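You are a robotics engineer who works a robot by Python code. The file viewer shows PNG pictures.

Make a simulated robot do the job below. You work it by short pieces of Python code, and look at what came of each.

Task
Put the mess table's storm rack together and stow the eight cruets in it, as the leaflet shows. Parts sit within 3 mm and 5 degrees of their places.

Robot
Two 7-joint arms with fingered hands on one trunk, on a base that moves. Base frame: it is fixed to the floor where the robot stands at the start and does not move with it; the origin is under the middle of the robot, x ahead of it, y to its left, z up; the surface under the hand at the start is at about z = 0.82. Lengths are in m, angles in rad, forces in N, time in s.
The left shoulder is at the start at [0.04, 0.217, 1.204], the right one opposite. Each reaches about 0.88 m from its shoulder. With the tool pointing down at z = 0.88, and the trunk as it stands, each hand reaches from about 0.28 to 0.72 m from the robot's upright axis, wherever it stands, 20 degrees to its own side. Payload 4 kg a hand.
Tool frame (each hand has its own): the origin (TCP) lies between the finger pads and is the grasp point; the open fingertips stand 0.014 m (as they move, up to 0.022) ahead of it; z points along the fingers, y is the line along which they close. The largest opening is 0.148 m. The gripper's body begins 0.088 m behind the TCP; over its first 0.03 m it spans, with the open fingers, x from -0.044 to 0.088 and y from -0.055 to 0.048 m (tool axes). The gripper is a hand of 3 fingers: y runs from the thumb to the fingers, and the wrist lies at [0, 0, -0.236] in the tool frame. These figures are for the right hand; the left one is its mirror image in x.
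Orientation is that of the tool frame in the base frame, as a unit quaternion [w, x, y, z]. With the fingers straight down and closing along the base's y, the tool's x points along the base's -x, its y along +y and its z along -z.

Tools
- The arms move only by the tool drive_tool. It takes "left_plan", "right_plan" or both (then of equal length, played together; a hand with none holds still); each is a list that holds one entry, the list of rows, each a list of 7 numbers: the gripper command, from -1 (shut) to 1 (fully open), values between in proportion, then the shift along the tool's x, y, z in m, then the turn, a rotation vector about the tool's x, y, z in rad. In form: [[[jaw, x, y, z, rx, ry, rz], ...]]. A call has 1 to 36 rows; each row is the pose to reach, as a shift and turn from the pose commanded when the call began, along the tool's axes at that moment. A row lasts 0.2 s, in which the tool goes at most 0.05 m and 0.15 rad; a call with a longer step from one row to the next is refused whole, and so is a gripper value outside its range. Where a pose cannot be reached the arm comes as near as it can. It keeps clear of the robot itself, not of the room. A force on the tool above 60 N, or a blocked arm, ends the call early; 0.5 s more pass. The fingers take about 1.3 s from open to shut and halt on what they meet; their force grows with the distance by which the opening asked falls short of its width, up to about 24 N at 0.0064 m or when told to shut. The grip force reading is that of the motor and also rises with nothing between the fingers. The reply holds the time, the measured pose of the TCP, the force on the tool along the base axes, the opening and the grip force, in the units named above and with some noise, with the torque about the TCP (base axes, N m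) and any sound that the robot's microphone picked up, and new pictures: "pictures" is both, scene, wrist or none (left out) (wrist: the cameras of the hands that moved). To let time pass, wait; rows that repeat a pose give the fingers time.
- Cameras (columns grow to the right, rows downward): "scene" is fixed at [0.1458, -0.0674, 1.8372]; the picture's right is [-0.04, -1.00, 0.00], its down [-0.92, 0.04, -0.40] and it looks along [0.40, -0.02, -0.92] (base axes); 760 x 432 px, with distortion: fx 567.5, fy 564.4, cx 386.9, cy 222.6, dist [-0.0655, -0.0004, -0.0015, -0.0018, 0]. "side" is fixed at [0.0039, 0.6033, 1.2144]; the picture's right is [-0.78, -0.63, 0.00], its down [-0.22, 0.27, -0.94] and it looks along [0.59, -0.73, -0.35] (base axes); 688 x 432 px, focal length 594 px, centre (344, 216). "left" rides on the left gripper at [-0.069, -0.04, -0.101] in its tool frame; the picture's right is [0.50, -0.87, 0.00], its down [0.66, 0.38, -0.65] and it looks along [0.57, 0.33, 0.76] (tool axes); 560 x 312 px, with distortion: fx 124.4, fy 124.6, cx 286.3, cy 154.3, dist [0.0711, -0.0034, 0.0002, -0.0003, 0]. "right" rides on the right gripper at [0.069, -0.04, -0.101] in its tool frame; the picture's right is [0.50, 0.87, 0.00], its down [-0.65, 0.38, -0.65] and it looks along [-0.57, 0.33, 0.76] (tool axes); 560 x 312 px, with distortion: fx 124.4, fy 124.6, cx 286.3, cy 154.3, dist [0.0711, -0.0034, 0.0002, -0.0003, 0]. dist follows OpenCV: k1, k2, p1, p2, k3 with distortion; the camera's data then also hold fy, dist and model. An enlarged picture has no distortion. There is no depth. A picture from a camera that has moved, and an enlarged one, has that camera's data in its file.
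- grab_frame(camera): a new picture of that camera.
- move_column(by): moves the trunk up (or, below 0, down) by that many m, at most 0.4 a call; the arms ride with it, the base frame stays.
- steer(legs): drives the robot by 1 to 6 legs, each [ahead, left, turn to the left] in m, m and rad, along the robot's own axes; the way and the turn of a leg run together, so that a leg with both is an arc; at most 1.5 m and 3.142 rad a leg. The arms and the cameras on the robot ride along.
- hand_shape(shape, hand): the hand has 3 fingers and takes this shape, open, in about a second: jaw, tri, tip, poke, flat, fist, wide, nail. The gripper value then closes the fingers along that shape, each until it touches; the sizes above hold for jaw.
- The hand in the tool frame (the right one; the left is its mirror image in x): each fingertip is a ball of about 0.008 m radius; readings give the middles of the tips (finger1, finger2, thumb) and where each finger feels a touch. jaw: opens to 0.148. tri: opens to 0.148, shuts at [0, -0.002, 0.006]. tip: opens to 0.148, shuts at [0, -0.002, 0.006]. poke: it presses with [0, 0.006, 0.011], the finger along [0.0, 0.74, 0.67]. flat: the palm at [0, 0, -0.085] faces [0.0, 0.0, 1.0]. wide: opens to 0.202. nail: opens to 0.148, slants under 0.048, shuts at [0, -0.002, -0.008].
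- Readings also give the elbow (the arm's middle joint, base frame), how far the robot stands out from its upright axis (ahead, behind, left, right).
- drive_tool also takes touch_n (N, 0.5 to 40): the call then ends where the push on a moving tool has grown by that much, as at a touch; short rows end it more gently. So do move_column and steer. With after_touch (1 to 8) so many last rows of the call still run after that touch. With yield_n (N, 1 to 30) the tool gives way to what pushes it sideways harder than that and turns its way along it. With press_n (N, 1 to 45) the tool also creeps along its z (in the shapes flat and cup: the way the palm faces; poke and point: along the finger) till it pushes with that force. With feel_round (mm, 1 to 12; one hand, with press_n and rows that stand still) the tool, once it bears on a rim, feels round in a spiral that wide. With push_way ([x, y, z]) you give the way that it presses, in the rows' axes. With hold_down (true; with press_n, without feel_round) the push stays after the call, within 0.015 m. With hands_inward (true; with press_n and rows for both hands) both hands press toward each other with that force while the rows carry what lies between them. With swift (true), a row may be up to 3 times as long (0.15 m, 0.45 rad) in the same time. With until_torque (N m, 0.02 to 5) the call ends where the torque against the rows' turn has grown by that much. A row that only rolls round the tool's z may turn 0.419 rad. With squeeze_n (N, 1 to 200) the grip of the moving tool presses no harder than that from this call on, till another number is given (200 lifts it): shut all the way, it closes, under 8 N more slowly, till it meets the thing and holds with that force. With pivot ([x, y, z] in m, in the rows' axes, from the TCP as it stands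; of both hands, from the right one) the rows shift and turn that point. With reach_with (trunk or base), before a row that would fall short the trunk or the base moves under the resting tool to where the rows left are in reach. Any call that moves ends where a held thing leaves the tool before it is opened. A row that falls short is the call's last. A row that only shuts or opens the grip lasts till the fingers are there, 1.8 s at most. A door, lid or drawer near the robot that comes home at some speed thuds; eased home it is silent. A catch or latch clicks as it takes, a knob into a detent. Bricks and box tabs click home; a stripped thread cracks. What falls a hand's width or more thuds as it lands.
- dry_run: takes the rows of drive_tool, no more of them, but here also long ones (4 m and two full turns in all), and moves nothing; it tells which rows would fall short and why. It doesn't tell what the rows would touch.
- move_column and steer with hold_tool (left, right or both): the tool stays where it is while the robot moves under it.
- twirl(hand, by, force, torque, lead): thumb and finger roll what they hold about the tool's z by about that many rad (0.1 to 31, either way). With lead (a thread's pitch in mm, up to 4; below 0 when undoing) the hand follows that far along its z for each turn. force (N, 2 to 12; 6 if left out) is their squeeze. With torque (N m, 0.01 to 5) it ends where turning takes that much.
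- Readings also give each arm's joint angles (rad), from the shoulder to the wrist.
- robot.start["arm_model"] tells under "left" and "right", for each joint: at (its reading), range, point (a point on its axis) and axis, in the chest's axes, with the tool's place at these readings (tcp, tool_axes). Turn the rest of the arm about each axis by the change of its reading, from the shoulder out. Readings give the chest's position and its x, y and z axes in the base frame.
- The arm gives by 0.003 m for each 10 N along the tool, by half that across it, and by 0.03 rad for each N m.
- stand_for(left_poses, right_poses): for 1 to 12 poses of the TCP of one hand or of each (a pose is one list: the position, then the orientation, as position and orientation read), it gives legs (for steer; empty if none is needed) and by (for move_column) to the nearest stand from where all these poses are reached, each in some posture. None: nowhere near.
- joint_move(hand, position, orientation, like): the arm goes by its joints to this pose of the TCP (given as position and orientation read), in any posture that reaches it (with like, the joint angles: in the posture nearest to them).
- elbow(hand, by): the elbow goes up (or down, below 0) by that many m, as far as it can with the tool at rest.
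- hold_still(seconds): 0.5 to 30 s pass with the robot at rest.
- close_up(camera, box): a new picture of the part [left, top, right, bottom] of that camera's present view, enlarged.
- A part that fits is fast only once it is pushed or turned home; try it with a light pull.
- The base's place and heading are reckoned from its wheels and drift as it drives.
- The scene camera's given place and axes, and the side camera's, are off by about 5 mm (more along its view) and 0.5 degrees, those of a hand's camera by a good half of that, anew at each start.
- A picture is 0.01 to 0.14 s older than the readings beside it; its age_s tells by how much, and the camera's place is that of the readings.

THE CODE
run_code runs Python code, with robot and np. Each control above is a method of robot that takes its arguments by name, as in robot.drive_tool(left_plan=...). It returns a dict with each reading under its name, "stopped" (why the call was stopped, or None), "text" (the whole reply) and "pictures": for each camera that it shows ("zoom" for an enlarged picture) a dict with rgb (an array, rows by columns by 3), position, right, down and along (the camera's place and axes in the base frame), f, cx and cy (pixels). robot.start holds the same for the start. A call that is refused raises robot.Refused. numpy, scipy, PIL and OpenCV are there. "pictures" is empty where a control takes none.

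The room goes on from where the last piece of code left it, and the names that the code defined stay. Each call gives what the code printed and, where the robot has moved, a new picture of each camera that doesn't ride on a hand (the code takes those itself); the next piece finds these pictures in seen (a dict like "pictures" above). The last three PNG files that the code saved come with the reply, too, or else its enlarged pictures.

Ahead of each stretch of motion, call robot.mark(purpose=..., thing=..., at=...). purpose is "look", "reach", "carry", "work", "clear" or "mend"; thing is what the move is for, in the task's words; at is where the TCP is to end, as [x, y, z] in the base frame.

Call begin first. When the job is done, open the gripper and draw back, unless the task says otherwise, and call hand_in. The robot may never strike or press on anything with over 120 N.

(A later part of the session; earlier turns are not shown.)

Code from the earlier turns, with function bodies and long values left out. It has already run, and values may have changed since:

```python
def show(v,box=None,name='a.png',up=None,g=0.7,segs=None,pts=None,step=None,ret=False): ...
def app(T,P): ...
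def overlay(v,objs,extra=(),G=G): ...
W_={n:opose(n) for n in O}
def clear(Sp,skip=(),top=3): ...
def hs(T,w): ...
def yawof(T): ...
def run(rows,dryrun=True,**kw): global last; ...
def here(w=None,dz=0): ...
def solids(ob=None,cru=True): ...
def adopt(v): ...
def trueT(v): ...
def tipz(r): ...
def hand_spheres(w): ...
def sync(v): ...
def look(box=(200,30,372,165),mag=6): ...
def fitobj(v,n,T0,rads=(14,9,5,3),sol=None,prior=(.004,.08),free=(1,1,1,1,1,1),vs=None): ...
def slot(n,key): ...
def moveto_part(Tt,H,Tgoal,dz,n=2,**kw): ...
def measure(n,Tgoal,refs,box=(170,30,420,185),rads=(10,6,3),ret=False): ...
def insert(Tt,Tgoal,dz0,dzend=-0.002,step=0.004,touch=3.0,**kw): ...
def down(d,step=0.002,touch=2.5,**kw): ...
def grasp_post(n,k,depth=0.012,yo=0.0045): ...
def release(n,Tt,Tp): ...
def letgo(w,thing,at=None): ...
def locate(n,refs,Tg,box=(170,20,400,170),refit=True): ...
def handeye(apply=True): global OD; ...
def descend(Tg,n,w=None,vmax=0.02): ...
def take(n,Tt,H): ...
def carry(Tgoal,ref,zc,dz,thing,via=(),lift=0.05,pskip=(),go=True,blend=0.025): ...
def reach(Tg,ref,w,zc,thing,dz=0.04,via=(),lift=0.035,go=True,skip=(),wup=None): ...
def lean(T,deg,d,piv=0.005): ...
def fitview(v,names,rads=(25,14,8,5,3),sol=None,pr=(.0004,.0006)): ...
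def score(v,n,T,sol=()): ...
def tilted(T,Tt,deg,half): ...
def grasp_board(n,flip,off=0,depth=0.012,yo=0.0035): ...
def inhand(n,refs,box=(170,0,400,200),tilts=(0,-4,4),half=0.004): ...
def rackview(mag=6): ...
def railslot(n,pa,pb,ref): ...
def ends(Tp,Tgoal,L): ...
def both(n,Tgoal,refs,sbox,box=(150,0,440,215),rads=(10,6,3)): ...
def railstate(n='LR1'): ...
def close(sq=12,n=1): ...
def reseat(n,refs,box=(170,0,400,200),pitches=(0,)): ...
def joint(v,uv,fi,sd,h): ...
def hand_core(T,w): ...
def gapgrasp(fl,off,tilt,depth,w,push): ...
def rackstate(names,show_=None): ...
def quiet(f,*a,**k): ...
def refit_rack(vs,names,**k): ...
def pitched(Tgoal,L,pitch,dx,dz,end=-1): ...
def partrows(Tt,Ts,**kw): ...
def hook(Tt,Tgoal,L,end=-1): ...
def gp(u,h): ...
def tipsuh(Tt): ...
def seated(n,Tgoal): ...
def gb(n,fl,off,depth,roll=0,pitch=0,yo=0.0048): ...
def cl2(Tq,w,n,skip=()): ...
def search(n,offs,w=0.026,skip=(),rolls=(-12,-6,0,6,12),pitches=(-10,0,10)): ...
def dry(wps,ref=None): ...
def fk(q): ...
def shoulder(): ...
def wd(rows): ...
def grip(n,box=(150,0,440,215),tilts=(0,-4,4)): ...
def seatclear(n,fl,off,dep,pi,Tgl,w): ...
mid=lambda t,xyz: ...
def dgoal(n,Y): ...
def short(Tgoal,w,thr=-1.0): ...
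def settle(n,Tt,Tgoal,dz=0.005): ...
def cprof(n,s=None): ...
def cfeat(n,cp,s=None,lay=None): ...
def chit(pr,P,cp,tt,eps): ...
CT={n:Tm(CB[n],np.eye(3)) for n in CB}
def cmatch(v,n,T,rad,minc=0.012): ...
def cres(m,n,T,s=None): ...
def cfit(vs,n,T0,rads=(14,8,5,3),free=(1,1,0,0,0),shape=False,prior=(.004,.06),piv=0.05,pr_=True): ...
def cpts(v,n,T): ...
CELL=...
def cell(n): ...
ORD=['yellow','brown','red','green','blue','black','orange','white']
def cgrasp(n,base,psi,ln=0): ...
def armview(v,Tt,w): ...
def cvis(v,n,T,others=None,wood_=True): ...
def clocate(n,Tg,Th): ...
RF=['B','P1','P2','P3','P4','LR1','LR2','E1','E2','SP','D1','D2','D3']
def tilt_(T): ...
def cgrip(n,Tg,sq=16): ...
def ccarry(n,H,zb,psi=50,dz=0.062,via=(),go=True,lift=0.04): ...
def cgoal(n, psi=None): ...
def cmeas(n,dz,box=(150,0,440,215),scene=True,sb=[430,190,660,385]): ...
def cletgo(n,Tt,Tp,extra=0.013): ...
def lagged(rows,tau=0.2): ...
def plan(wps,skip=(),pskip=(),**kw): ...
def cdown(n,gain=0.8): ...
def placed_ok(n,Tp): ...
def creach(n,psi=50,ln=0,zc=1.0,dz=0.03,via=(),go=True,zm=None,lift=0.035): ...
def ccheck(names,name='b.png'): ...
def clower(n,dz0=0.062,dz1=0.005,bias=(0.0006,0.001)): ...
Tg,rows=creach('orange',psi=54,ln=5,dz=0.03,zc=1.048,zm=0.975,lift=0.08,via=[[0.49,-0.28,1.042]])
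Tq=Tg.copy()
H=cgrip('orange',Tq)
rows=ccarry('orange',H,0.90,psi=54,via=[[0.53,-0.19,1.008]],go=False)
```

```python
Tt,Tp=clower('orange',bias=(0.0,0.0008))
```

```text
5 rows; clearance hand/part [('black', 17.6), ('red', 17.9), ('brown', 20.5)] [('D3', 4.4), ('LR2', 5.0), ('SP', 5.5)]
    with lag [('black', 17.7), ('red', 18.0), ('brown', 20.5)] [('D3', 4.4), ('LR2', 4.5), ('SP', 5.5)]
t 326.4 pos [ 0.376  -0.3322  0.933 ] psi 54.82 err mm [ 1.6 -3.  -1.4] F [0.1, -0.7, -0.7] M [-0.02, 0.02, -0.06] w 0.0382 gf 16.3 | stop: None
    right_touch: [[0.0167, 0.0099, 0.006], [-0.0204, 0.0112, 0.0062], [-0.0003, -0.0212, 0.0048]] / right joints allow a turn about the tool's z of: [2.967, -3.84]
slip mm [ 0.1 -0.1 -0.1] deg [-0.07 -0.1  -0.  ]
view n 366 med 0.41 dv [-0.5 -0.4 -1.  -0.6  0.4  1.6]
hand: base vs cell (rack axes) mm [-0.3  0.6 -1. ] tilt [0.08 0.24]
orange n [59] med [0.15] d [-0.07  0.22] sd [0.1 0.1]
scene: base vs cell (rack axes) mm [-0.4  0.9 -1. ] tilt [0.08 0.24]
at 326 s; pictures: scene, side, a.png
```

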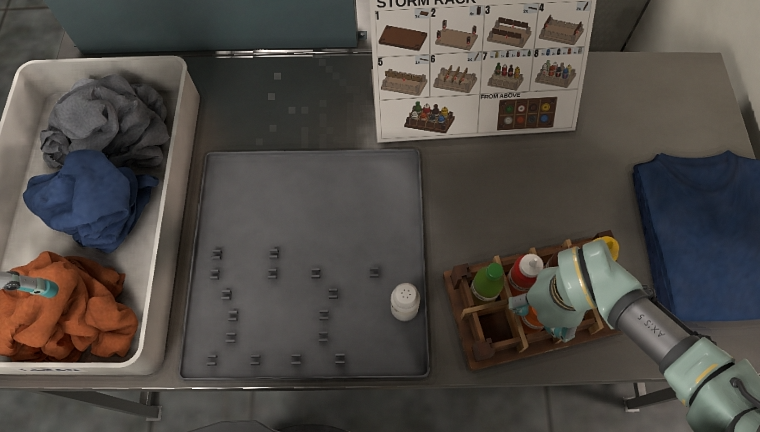

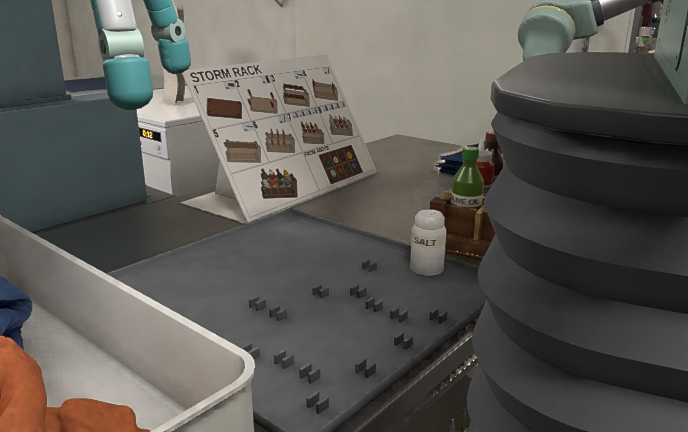

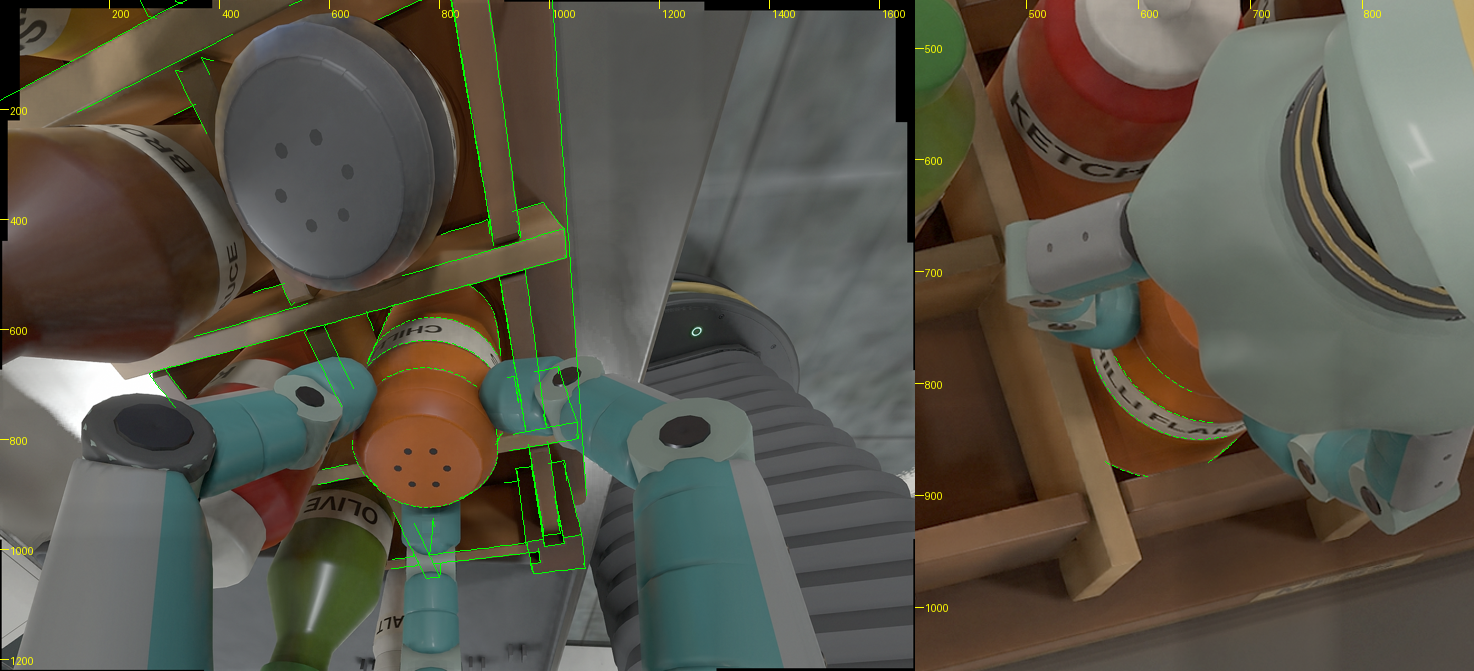

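```python
Tt,Tp=cdown('orange')
if placed_ok('orange',Tp):
    cletgo('orange',Tt,Tp,extra=0.012)
    Tg,rows=creach('white',psi=53,dz=0.03,zc=1.035,zm=0.975,lift=0.07,via=[[0.385,-0.21,1.028]],go=False); print(rows[:,:4].round(3))
```

```text
STOPPED
t 328.0 pos [ 0.3772 -0.3328  0.9304] psi 54.82 err mm [0. 0. 0.] F [0.2, -0.4, -0.4] M [0.01, 0.03, 0.03] w 0.0384 gf 15.7 | stop: stopped in row 4 (right hand): the force on the tool changed by as much as was asked; the commanded pose now lies on the row's line, as far along as the tool got
    right_touch: [[0.0173, 0.0105, 0.0052], [-0.0208, 0.0115, 0.0055], [-0.0001, -0.0225, 0.0048]] / right joints allow a turn about the tool's z of: [2.269, -3.84] / stopped in row 4 (right hand): the force on the tool changed by as much as was asked; the commanded pose now lies on the row's line, as far along as the tool got
slip mm [0.  0.1 0.2] deg [-0.07 -0.18  0.  ]
view n 352 med 0.40 dv [ 1.8 -0.7 -0.3 -0.2 -0.4 -0.5]
hand: base vs cell (rack axes) mm [1.1 0.2 0.4] tilt [-0.05  0.28]
orange n [65] med [0.12] d [-0.14  0.42] sd [0.1 0.1]
scene: base vs cell (rack axes) mm [1.1 0.7 0.4] tilt [-0.05  0.28]
t 329.1 pos [ 0.3773 -0.3325  0.9301] psi 54.82 err mm [ 1.5 -3.1  0.4] F [-0.2, 0.6, 0.3] M [0.01, -0.01, -0.01] w 0.055 gf 0.1 | stop: None
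    right_mean force: [0.11, 0.03, 0.09] / right joints allow a turn about the tool's z of: [2.269, -3.84]
[[0.0301, 0.0179, 0.0062], [-0.0309, 0.0177, 0.0062], [0.0006, -0.0357, 0.0058]]
10 rows; clearance hand/part [('orange', 6.1), ('red', 15.8), ('brown', 16.4)] []
    with lag [('orange', 5.6), ('black', 15.1), ('red', 15.4)] []
wrist 0.332 0.401 [0.367]
[[ 0.376 -0.329  0.946 54.906]
 [ 0.376 -0.329  0.985 54.906]
 [ 0.376 -0.322  1.025 54.841]
 [ 0.379 -0.283  1.032 54.512]
 [ 0.383 -0.242  1.03  54.167]
 [ 0.389 -0.202  1.022 53.827]
 [ 0.399 -0.166  1.005 53.51 ]
 [ 0.409 -0.132  0.986 53.205]
 [ 0.416 -0.11   0.956 53.019]
 [ 0.416 -0.108  0.939 53.   ]]
at 329 s; pictures: scene, side, a.png
```

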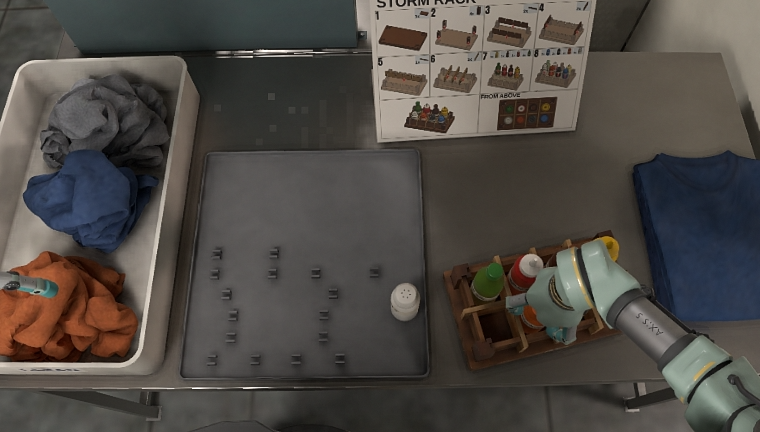

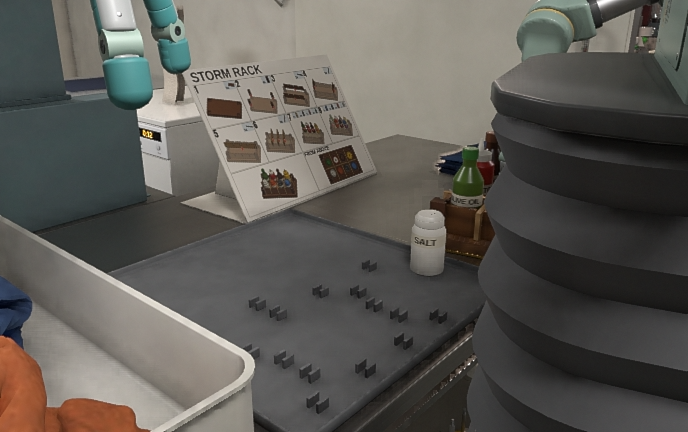

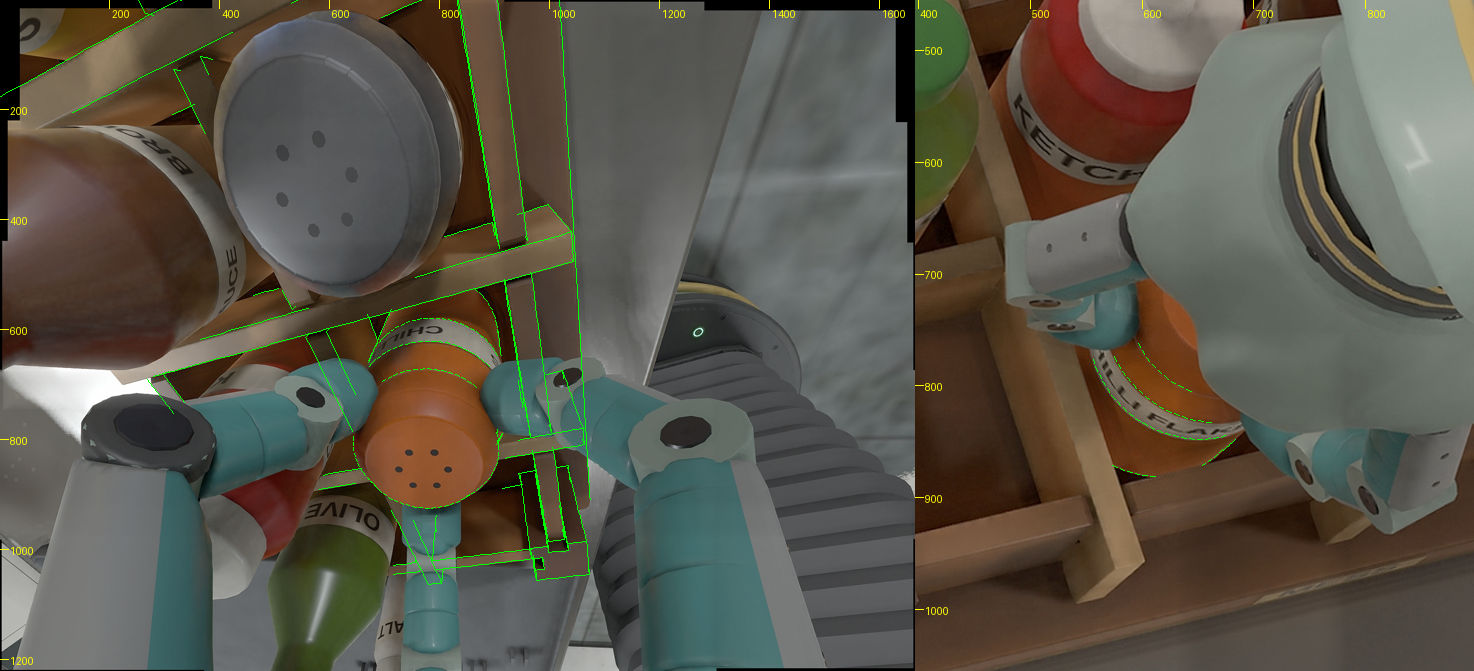

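```python
Tg,rows=creach('white',psi=53,dz=0.03,zc=1.035,zm=0.975,lift=0.07,via=[[0.385,-0.21,1.028]])
```

```text
10 rows; clearance hand/part [('orange', 6.1), ('red', 15.8), ('brown', 16.4)] []
    with lag [('orange', 5.6), ('black', 15.1), ('red', 15.4)] []
wrist 0.332 0.401 [0.367]
t 331.8 pos [ 0.4162 -0.1097  0.9393] psi 52.72 err mm [-0.3 -1.4  0.2] F [-0.6, 0.5, 0.0] M [-0.01, 0.01, 0.01] w 0.0606 gf 0.1 | stop: None
    right joints allow a turn about the tool's z of: [1.745, -4.538]
white n [266] med [0.33] d [1.06 2.17 0.25] sd [0.  0.1 0.1]
white n [266] med [0.33] d [ 2.05 -1.22  0.46] sd [0.  0.1 0.1]
tool vs hover mm [-2.   1.2 -0.5] score 231
a.png origin 0 0 up 0.7
at 332 s; pictures: scene, side, a.png
```

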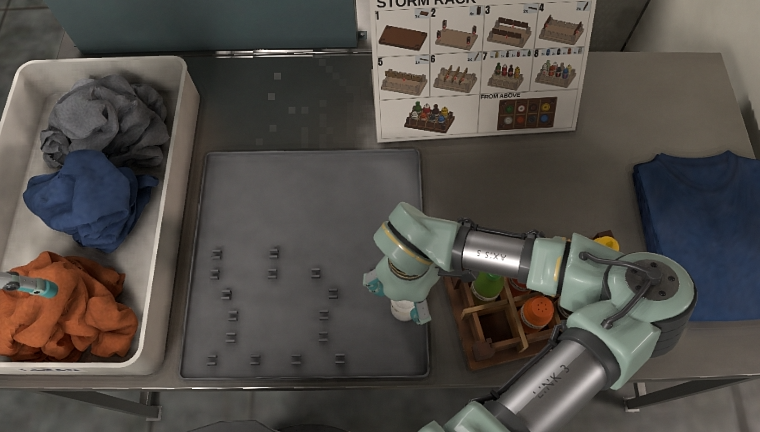

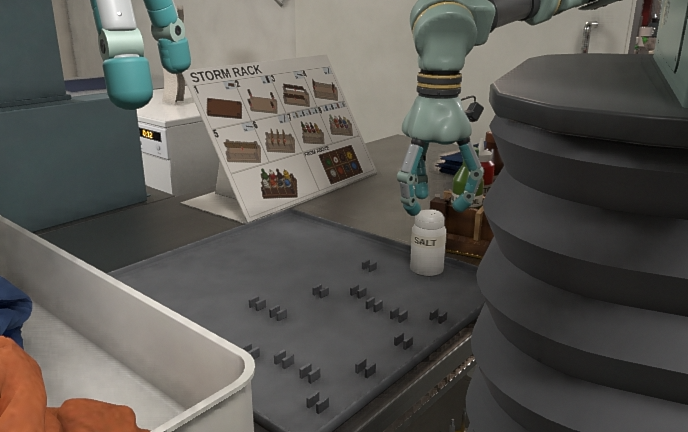

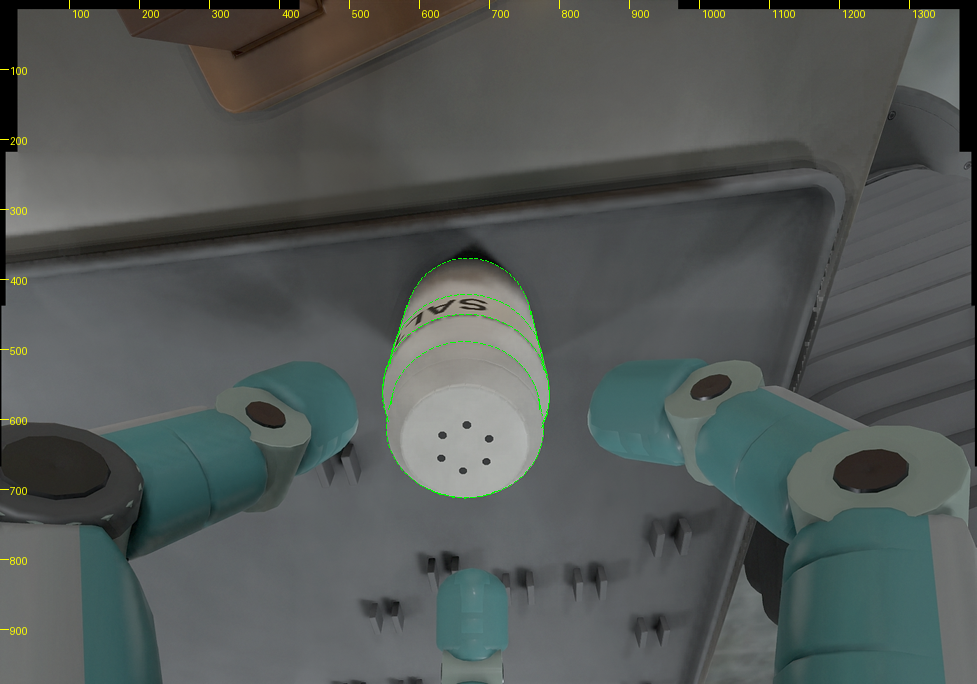

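```python
H=cgrip('white',Tg)
rows=ccarry('white',H,0.925,psi=54,via=[[0.362,-0.19,0.932]],go=False); print(rows[:,:4].round(3))
for ps in (50,53,56):
    Te=cgoal('white',ps)@np.linalg.inv(H); print(ps,clear(hs(Te,0.054),[],3))
```

```text
3 rows; clearance hand/part [('green', 38.0), ('P2', 53.0), ('E2', 65.1)] []
    with lag [('green', 38.1), ('P2', 53.0), ('E2', 65.2)] []
t 333.0 pos [ 0.4184 -0.1131  0.9108] psi 53.34 err mm [ 1.9 -4.8  1.7] F [0.2, -0.3, -0.5] M [0.0, 0.0, 0.01] w 0.0606 gf 0.0 | stop: None
    right joints allow a turn about the tool's z of: [1.745, -4.712]
t 334.5 pos [ 0.4189 -0.1133  0.9109] psi 53.23 err mm [ 2.4 -5.   1.8] F [0.0, 0.4, -0.6] M [0.04, 0.03, -0.02] w 0.0392 gf 11.1 | stop: None
    right_mean force: [0.0, 0.1, 0.34] / right_touch: [[0.0191, 0.0112, 0.0047], [-0.0191, 0.0106, 0.006], [-0.0009, -0.0193, 0.0049]] / right joints allow a turn about the tool's z of: [1.745, -4.712]
[[0.0234, 0.0133, 0.005], [-0.0237, 0.0137, 0.0054], [0.0009, -0.0248, 0.005]]
white n [176] med [0.23] d [-0.83  0.63 -0.38  0.79  0.41] sd [0.  0.1 0.1 1.1 0.9]
tilt [ 0.   -0.13] tips in cruet frame [(np.float64(0.0264), np.float64(0.0809)), (np.float64(0.0269), np.float64(0.0805)), (np.float64(0.0259), np.float64(0.0809))]
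a.png origin 0 0 up 0.7
9 rows; clearance hand/part [('green', 28.5), ('red', 43.9), ('orange', 50.6)] [('P4', 11.4), ('green', 16.3), ('E2', 16.5)]
    with lag [('green', 24.3), ('red', 44.1), ('orange', 51.0)] [('P4', 11.6), ('green', 15.2), ('E2', 16.6)]
wrist 0.316 0.361
[[ 0.416 -0.108  0.924 53.   ]
 [ 0.416 -0.108  0.958 53.   ]
 [ 0.415 -0.111  0.995 53.019]
 [ 0.398 -0.136  1.013 53.197]
 [ 0.377 -0.168  1.016 53.415]
 [ 0.364 -0.202  1.018 53.642]
 [ 0.364 -0.24   1.017 53.863]
 [ 0.364 -0.261  1.002 53.984]
 [ 0.364 -0.263  0.993 54.   ]]
50 [('red', 11.3), ('orange', 11.8), ('green', 17.4)]
53 [('red', 10.7), ('orange', 13.9), ('green', 15.2)]
56 [('red', 10.5), ('green', 13.1), ('orange', 16.0)]
at 335 s; pictures: scene, side, a.png
```

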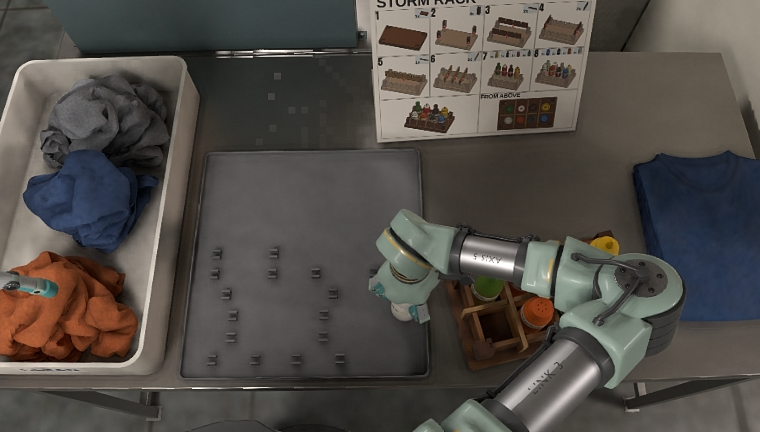

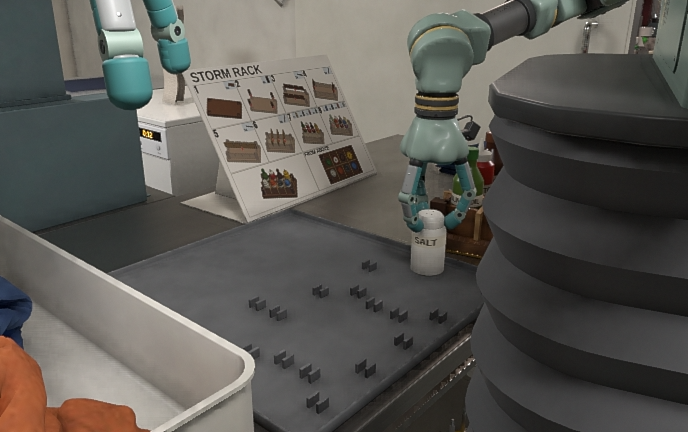

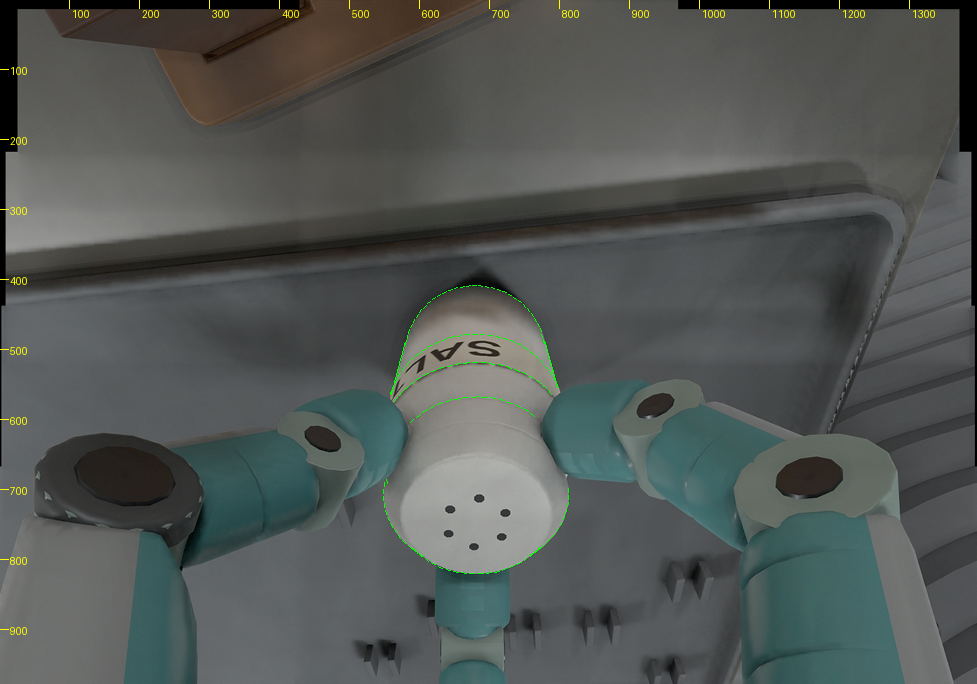

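```python
Tt,Tp=ccarry('white',H,0.928,psi=53,via=[[0.360,-0.19,0.934]])
```

```text
9 rows; clearance hand/part [('green', 29.4), ('red', 43.9), ('orange', 50.3)] [('P4', 11.5), ('E2', 16.5), ('LR2', 16.5)]
    with lag [('green', 25.6), ('red', 44.2), ('orange', 50.7)] [('P4', 11.7), ('green', 15.5), ('E2', 16.6)]
wrist 0.314 0.36
t 336.9 pos [ 0.3689 -0.2669  0.9964] psi 53.34 err mm [ 4.6 -3.6  3.6] F [0.4, -0.3, -0.5] M [-0.04, 0.0, 0.02] w 0.0391 gf 15.7 | stop: None
    right_touch: [[0.0178, 0.0109, 0.0055], [-0.0189, 0.0115, 0.0047], [-0.0013, -0.0199, 0.0053]] / right joints allow a turn about the tool's z of: [2.269, -3.84]
slip mm [ 0.1 -0.1  0.1] deg [-0.14  0.02  0.  ]
view n 308 med 0.42 dv [ 1.1 -0.6 -0.3 -0.4 -0.2  1.4]
hand: base vs cell (rack axes) mm [ 2.  -1.   2.7] tilt [0.01 0.02]
white n [77] med [0.31] d [ 0.15 -0.17] sd [0.1 0.1]
scene: base vs cell (rack axes) mm [ 2.1 -1.2  2.7] tilt [0.01 0.02]
at 337 s; pictures: scene, side, a.png
```

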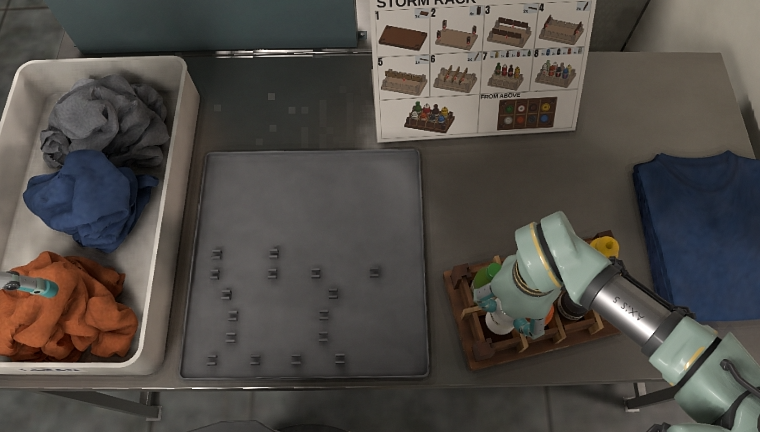

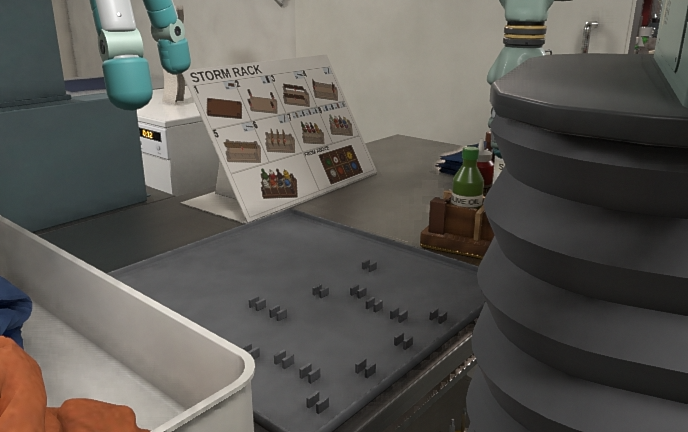

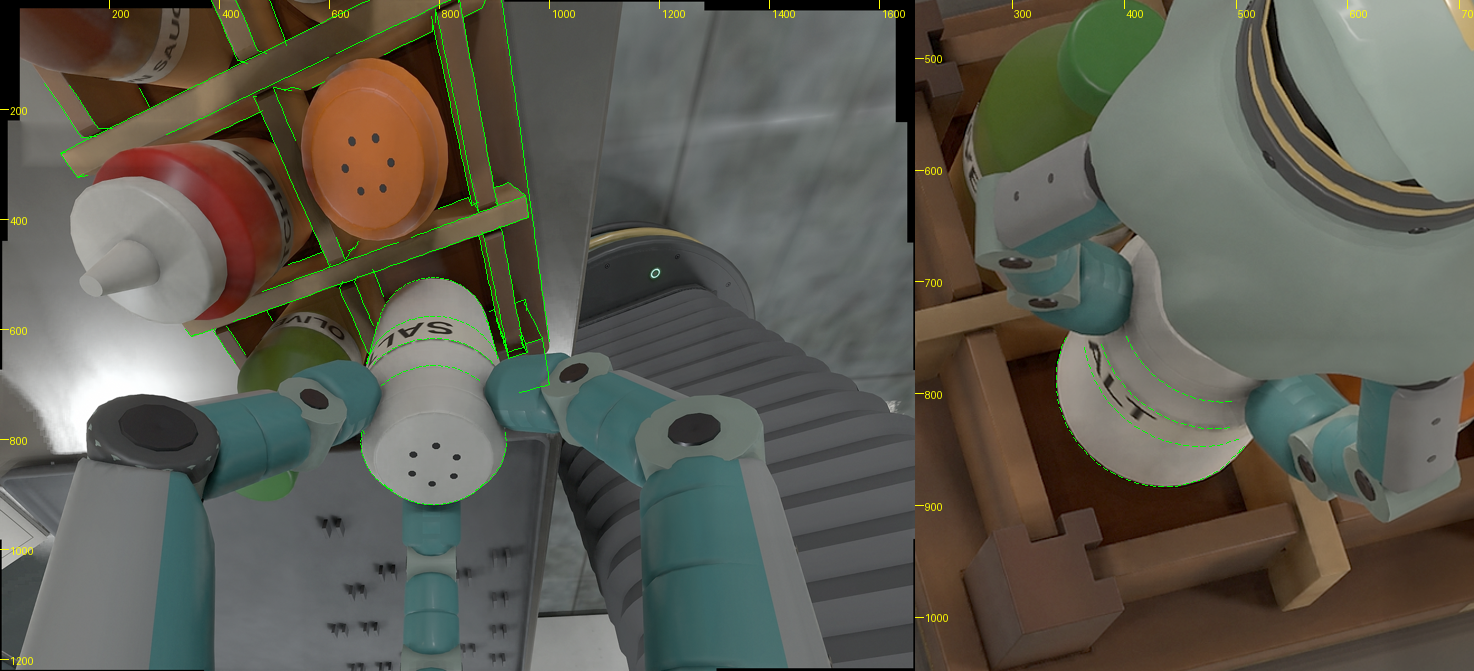

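```python
Tt,Tp=clower('white',bias=(0.0005,0.0005),dz1=0.0055)
```

```text
5 rows; clearance hand/part [('red', 15.1), ('green', 16.3), ('orange', 17.5)] [('E2', 4.5), ('SP', 5.0), ('LR2', 5.5)]
    with lag [('red', 15.3), ('green', 16.3), ('orange', 17.5)] [('E2', 4.5), ('SP', 5.0), ('LR2', 5.5)]
t 338.3 pos [ 0.3654 -0.267   0.935 ] psi 53.23 err mm [ 0.8 -4.2 -1.2] F [0.0, 0.5, -1.3] M [0.0, -0.01, 0.01] w 0.0391 gf 16.1 | stop: None
    right_touch: [[0.0186, 0.0104, 0.0053], [-0.0185, 0.0109, 0.0044], [-0.001, -0.0205, 0.005]] / right joints allow a turn about the tool's z of: [2.094, -4.014]
slip mm [ 0.1 -0.1 -0. ] deg [-0.2  -0.07 -0.  ]
view n 180 med 0.44 dv [-0.9 -0.5 -0.4 -0.3  0.6  0.2]
hand: base vs cell (rack axes) mm [ 0.3 -0.3 -1.8] tilt [0.05 0.15]
white n [61] med [0.73] d [-0.48 -0.01] sd [0.1 0.1]
scene: base vs cell (rack axes) mm [-0.1 -0.2 -1.8] tilt [0.05 0.15]
at 338 s; pictures: scene, side, a.png
```

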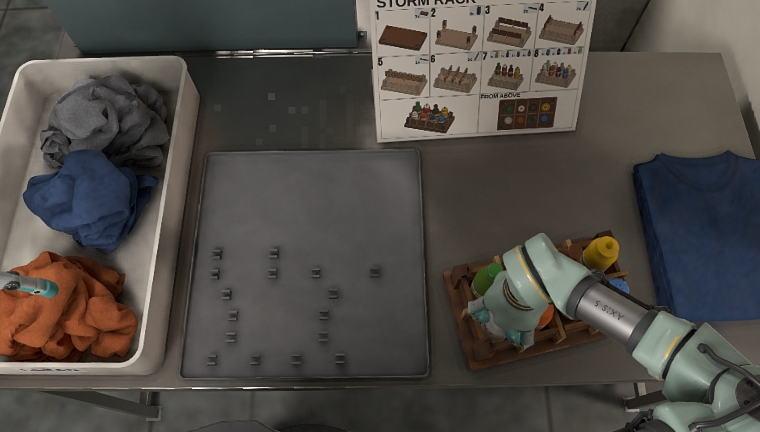

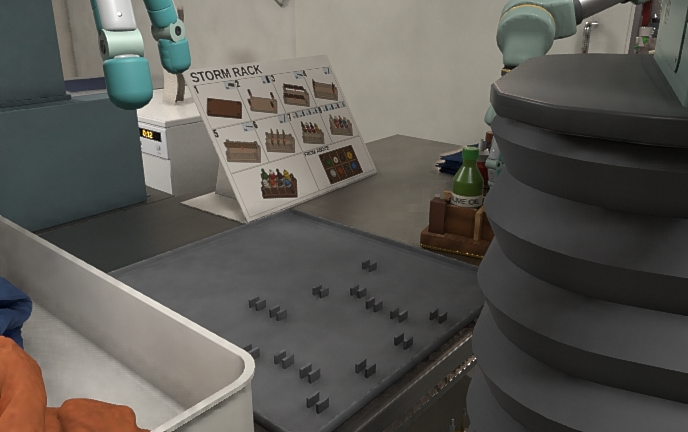

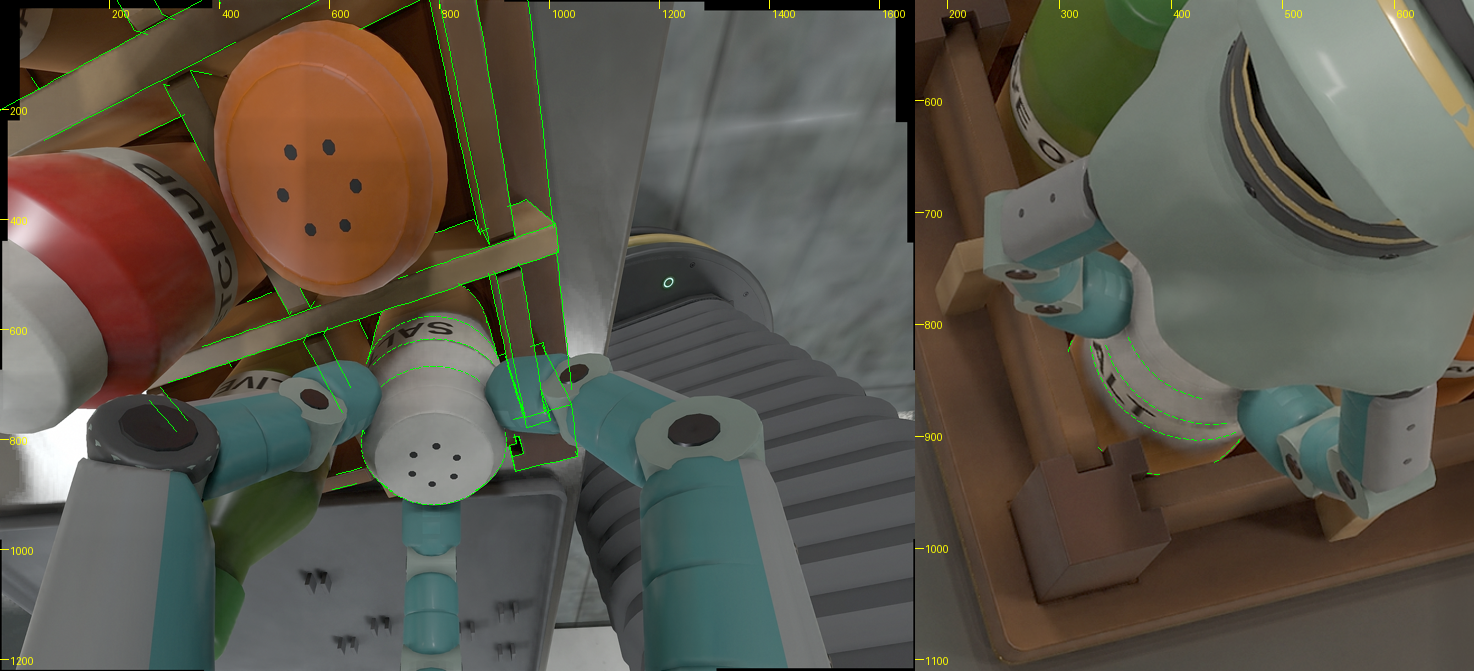

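```python
Tt,Tp=cdown('white')
if placed_ok('white',Tp):
    cletgo('white',Tt,Tp,extra=0.012)
    a=here(); e=np.r_[0.28,-0.52,1.08,a[3],0,0,0.148]
    u=here(dz=0.08); u2=here(dz=0.125)
    rows=plan([u,u2,e],blend=0.022); print(wd(rows)); print(rows[:,[0,1,2,6]].round(3)); print(dry(rows)[:80])
```

```text
STOPPED
t 340.0 pos [ 0.3663 -0.2663  0.9318] psi 53.23 err mm [0. 0. 0.] F [0.2, -0.6, -1.2] M [0.0, 0.0, 0.03] w 0.039 gf 16.1 | stop: stopped in row 4 (right hand): the force on the tool changed by as much as was asked; the commanded pose now lies on the row's line, as far along as the tool got
    right_touch: [[0.0171, 0.0107, 0.005], [-0.0186, 0.0103, 0.0048], [-0.001, -0.0201, 0.0051]] / right joints allow a turn about the tool's z of: [1.92, -4.014] / stopped in row 4 (right hand): the force on the tool changed by as much as was asked; the commanded pose now lies on the row's line, as far along as the tool got
slip mm [-0.1  0.2  0. ] deg [0.01 0.01 0.  ]
view n 177 med 0.42 dv [ 0.1 -1.9 -0.2 -0.5  0.3  0. ]
hand: base vs cell (rack axes) mm [0.8 0.2 0.3] tilt [0.03 0.24]
white n [59] med [0.91] d [-0.21 -0.27] sd [0.1 0.2]
scene: base vs cell (rack axes) mm [ 0.5 -0.   0.3] tilt [0.03 0.24]
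t 341.2 pos [ 0.367  -0.2648  0.9312] psi 53.23 err mm [ 1.9 -1.8  0.2] F [0.3, 0.3, 1.0] M [-0.03, 0.01, 0.04] w 0.0553 gf 0.1 | stop: None
    right_mean force: [-0.24, -0.1, -0.01] / right joints allow a turn about the tool's z of: [1.92, -4.014]
[[0.0305, 0.0183, 0.0059], [-0.0305, 0.0181, 0.0051], [-0.0002, -0.035, 0.0053]]
10 rows; clearance hand/part [('white', 6.5), ('red', 15.1), ('green', 15.4)] []
    with lag [('white', 5.8), ('red', 10.9), ('green', 14.4)] []
[0.364 0.355 0.351 0.362 0.382 0.405 0.431 0.461 0.491 0.505]
[[ 0.365 -0.263  0.95   0.055]
 [ 0.365 -0.263  0.992  0.055]
 [ 0.364 -0.265  1.035  0.056]
 [ 0.354 -0.297  1.059  0.067]
 [ 0.34  -0.338  1.063  0.082]
 [ 0.326 -0.38   1.067  0.097]
 [ 0.313 -0.421  1.071  0.112]
 [ 0.299 -0.462  1.075  0.127]
 [ 0.286 -0.502  1.078  0.142]
 [ 0.28  -0.52   1.08   0.148]]
every row is in reach
right fingertips at the last pose, as now bent (base frame
at 341 s; pictures: scene, side, a.png
```

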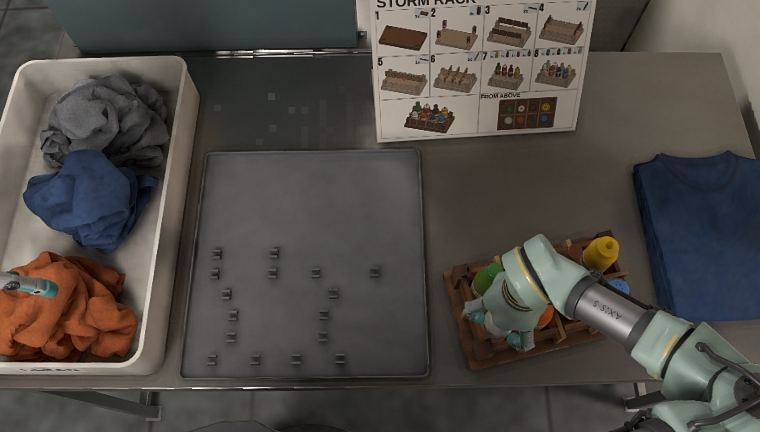

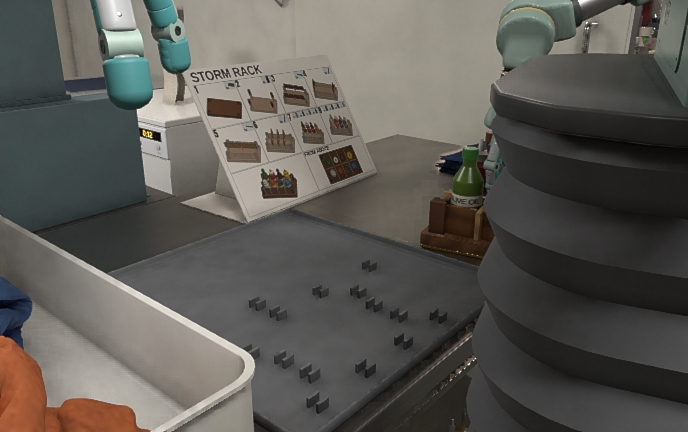

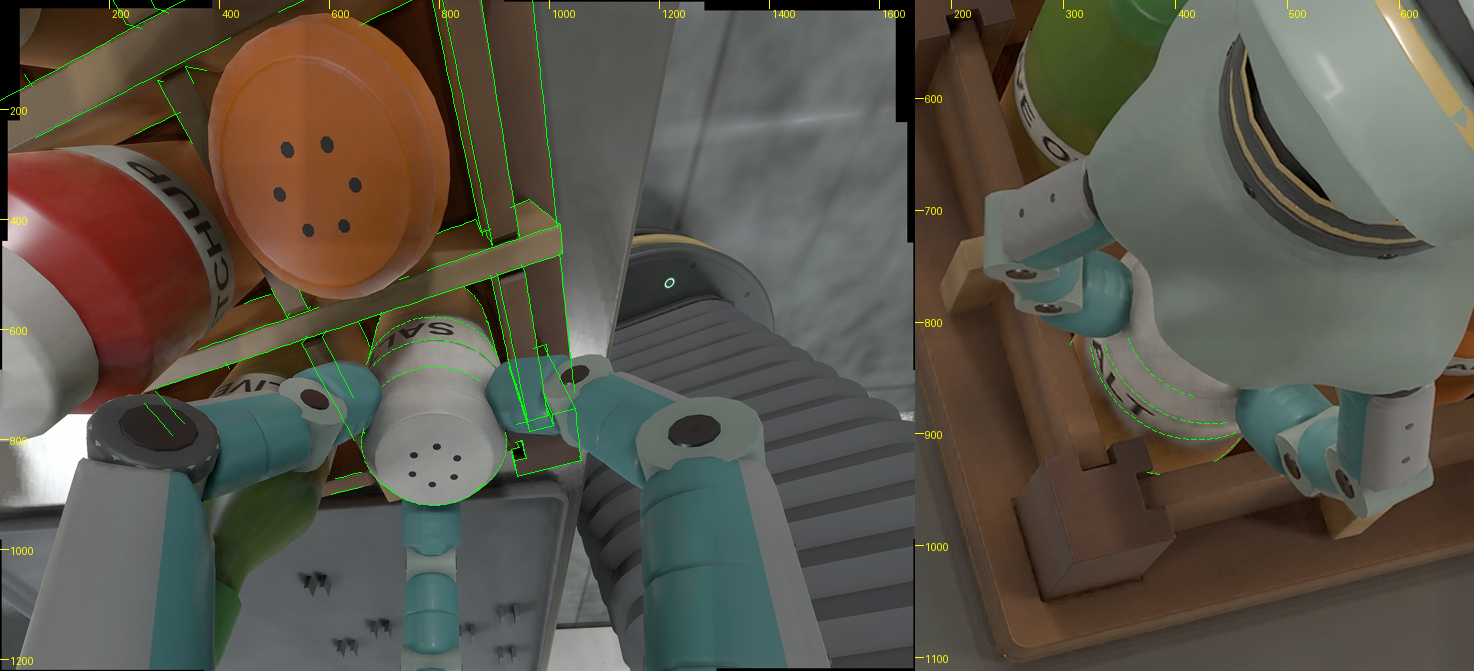

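```python
robot.mark(purpose='clear',thing='storm rack',at=[0.28,-0.52,1.08]); run(rows)
vs=ccheck(ORD,None)
Wsav={k:T.copy() for k,T in W_.items()}
vr=rackstate(RF[1:],None)
print('base',W_['B'][:3,3].round(4),round(yawof(W_['B']),2))
sg=overlay(vs,W_,solids()[len(W_):])
for n in ORD:
    T=cfit([vs],n,CT[n],rads=(5,3),free=(1,1,0,1,1),piv=0.0,pr_=False); print(n,'free tilt',tilt_(T),np.round((app(np.linalg.inv(W_['B']),T[:3,3])-[*CELL[n],0])*1000,1)); sg+=cpts(vs,n,CT[n])
show(vs,box=(60,200,1400,1150),segs=sg,name='a.png',up=1.1); show(vs,box=(60,200,1400,1150),name='b.png',up=1.1,g=0.6)
```

```text
t 343.8 pos [ 0.2836 -0.5244  1.0808] psi 53.34 err mm [ 3.6 -4.4  0.8] F [0.9, 0.8, 0.1] M [0.02, 0.01, 0.01] w 0.1429 gf 0.1 | stop: None
    right joints allow a turn about the tool's z of: [3.665, -2.793]
yellow vs cell mm [0.9 0.6 0. ] n 249 med 0.19
brown vs cell mm [-0.5 -0.7  0. ] n 248 med 0.25
red vs cell mm [1.  0.1 0. ] n 298 med 0.19
green vs cell mm [-0.3  0.   0. ] n 265 med 0.23
blue vs cell mm [0.8 0.7 0. ] n 261 med 0.25
black vs cell mm [0.6 0.9 0. ] n 266 med 0.26
orange vs cell mm [1.3 0.2 0. ] n 273 med 0.28
white vs cell mm [0.7 0.3 0. ] n 273 med 0.37
P1 [  68.8 -136.2] 90.4 | P2 [ 68.8 135.4] 179.5 | P3 [ -68.1 -136.1] 0.1 | P4 [-67.8 135.8] -89.7 | LR1 [68.4 -0.5] 90.0 | LR2 [-67.6   0.4] -90.0 | E1 [   0.9 -136.1] 0.0 | E2 [  0.9 135.6] -0.0 | SP [0.1 0.2] 90.0 | D1 [  0.5 -68. ] 0.1 | D2 [0.2 0.3] -0.2 | D3 [ 0.7 67.8] -0.2 | 
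base [ 0.4164 -0.3562  0.8449] 11.06
yellow free tilt [ 0.08 -0.07] [0.9 0.7 0. ]
brown free tilt [ 0.01 -0.02] [-0.5 -0.7  0. ]
red free tilt [ 0.01 -0.08] [1.1 0.2 0. ]
green free tilt [-0.03 -0.01] [-0.2 -0.   0. ]
blue free tilt [ 0.07 -0.01] [0.7 0.7 0. ]
black free tilt [ 0.12 -0.17] [0.5 1.2 0. ]
orange free tilt [ 0.3  -0.37] [1.1 0.7 0. ]
white free tilt [-0.15  0.03] [0.9 0.2 0. ]
a.png origin 60 200 up 1.1
b.png origin 60 200 up 1.1
at 344 s; pictures: scene, side, a.png, b.png
```

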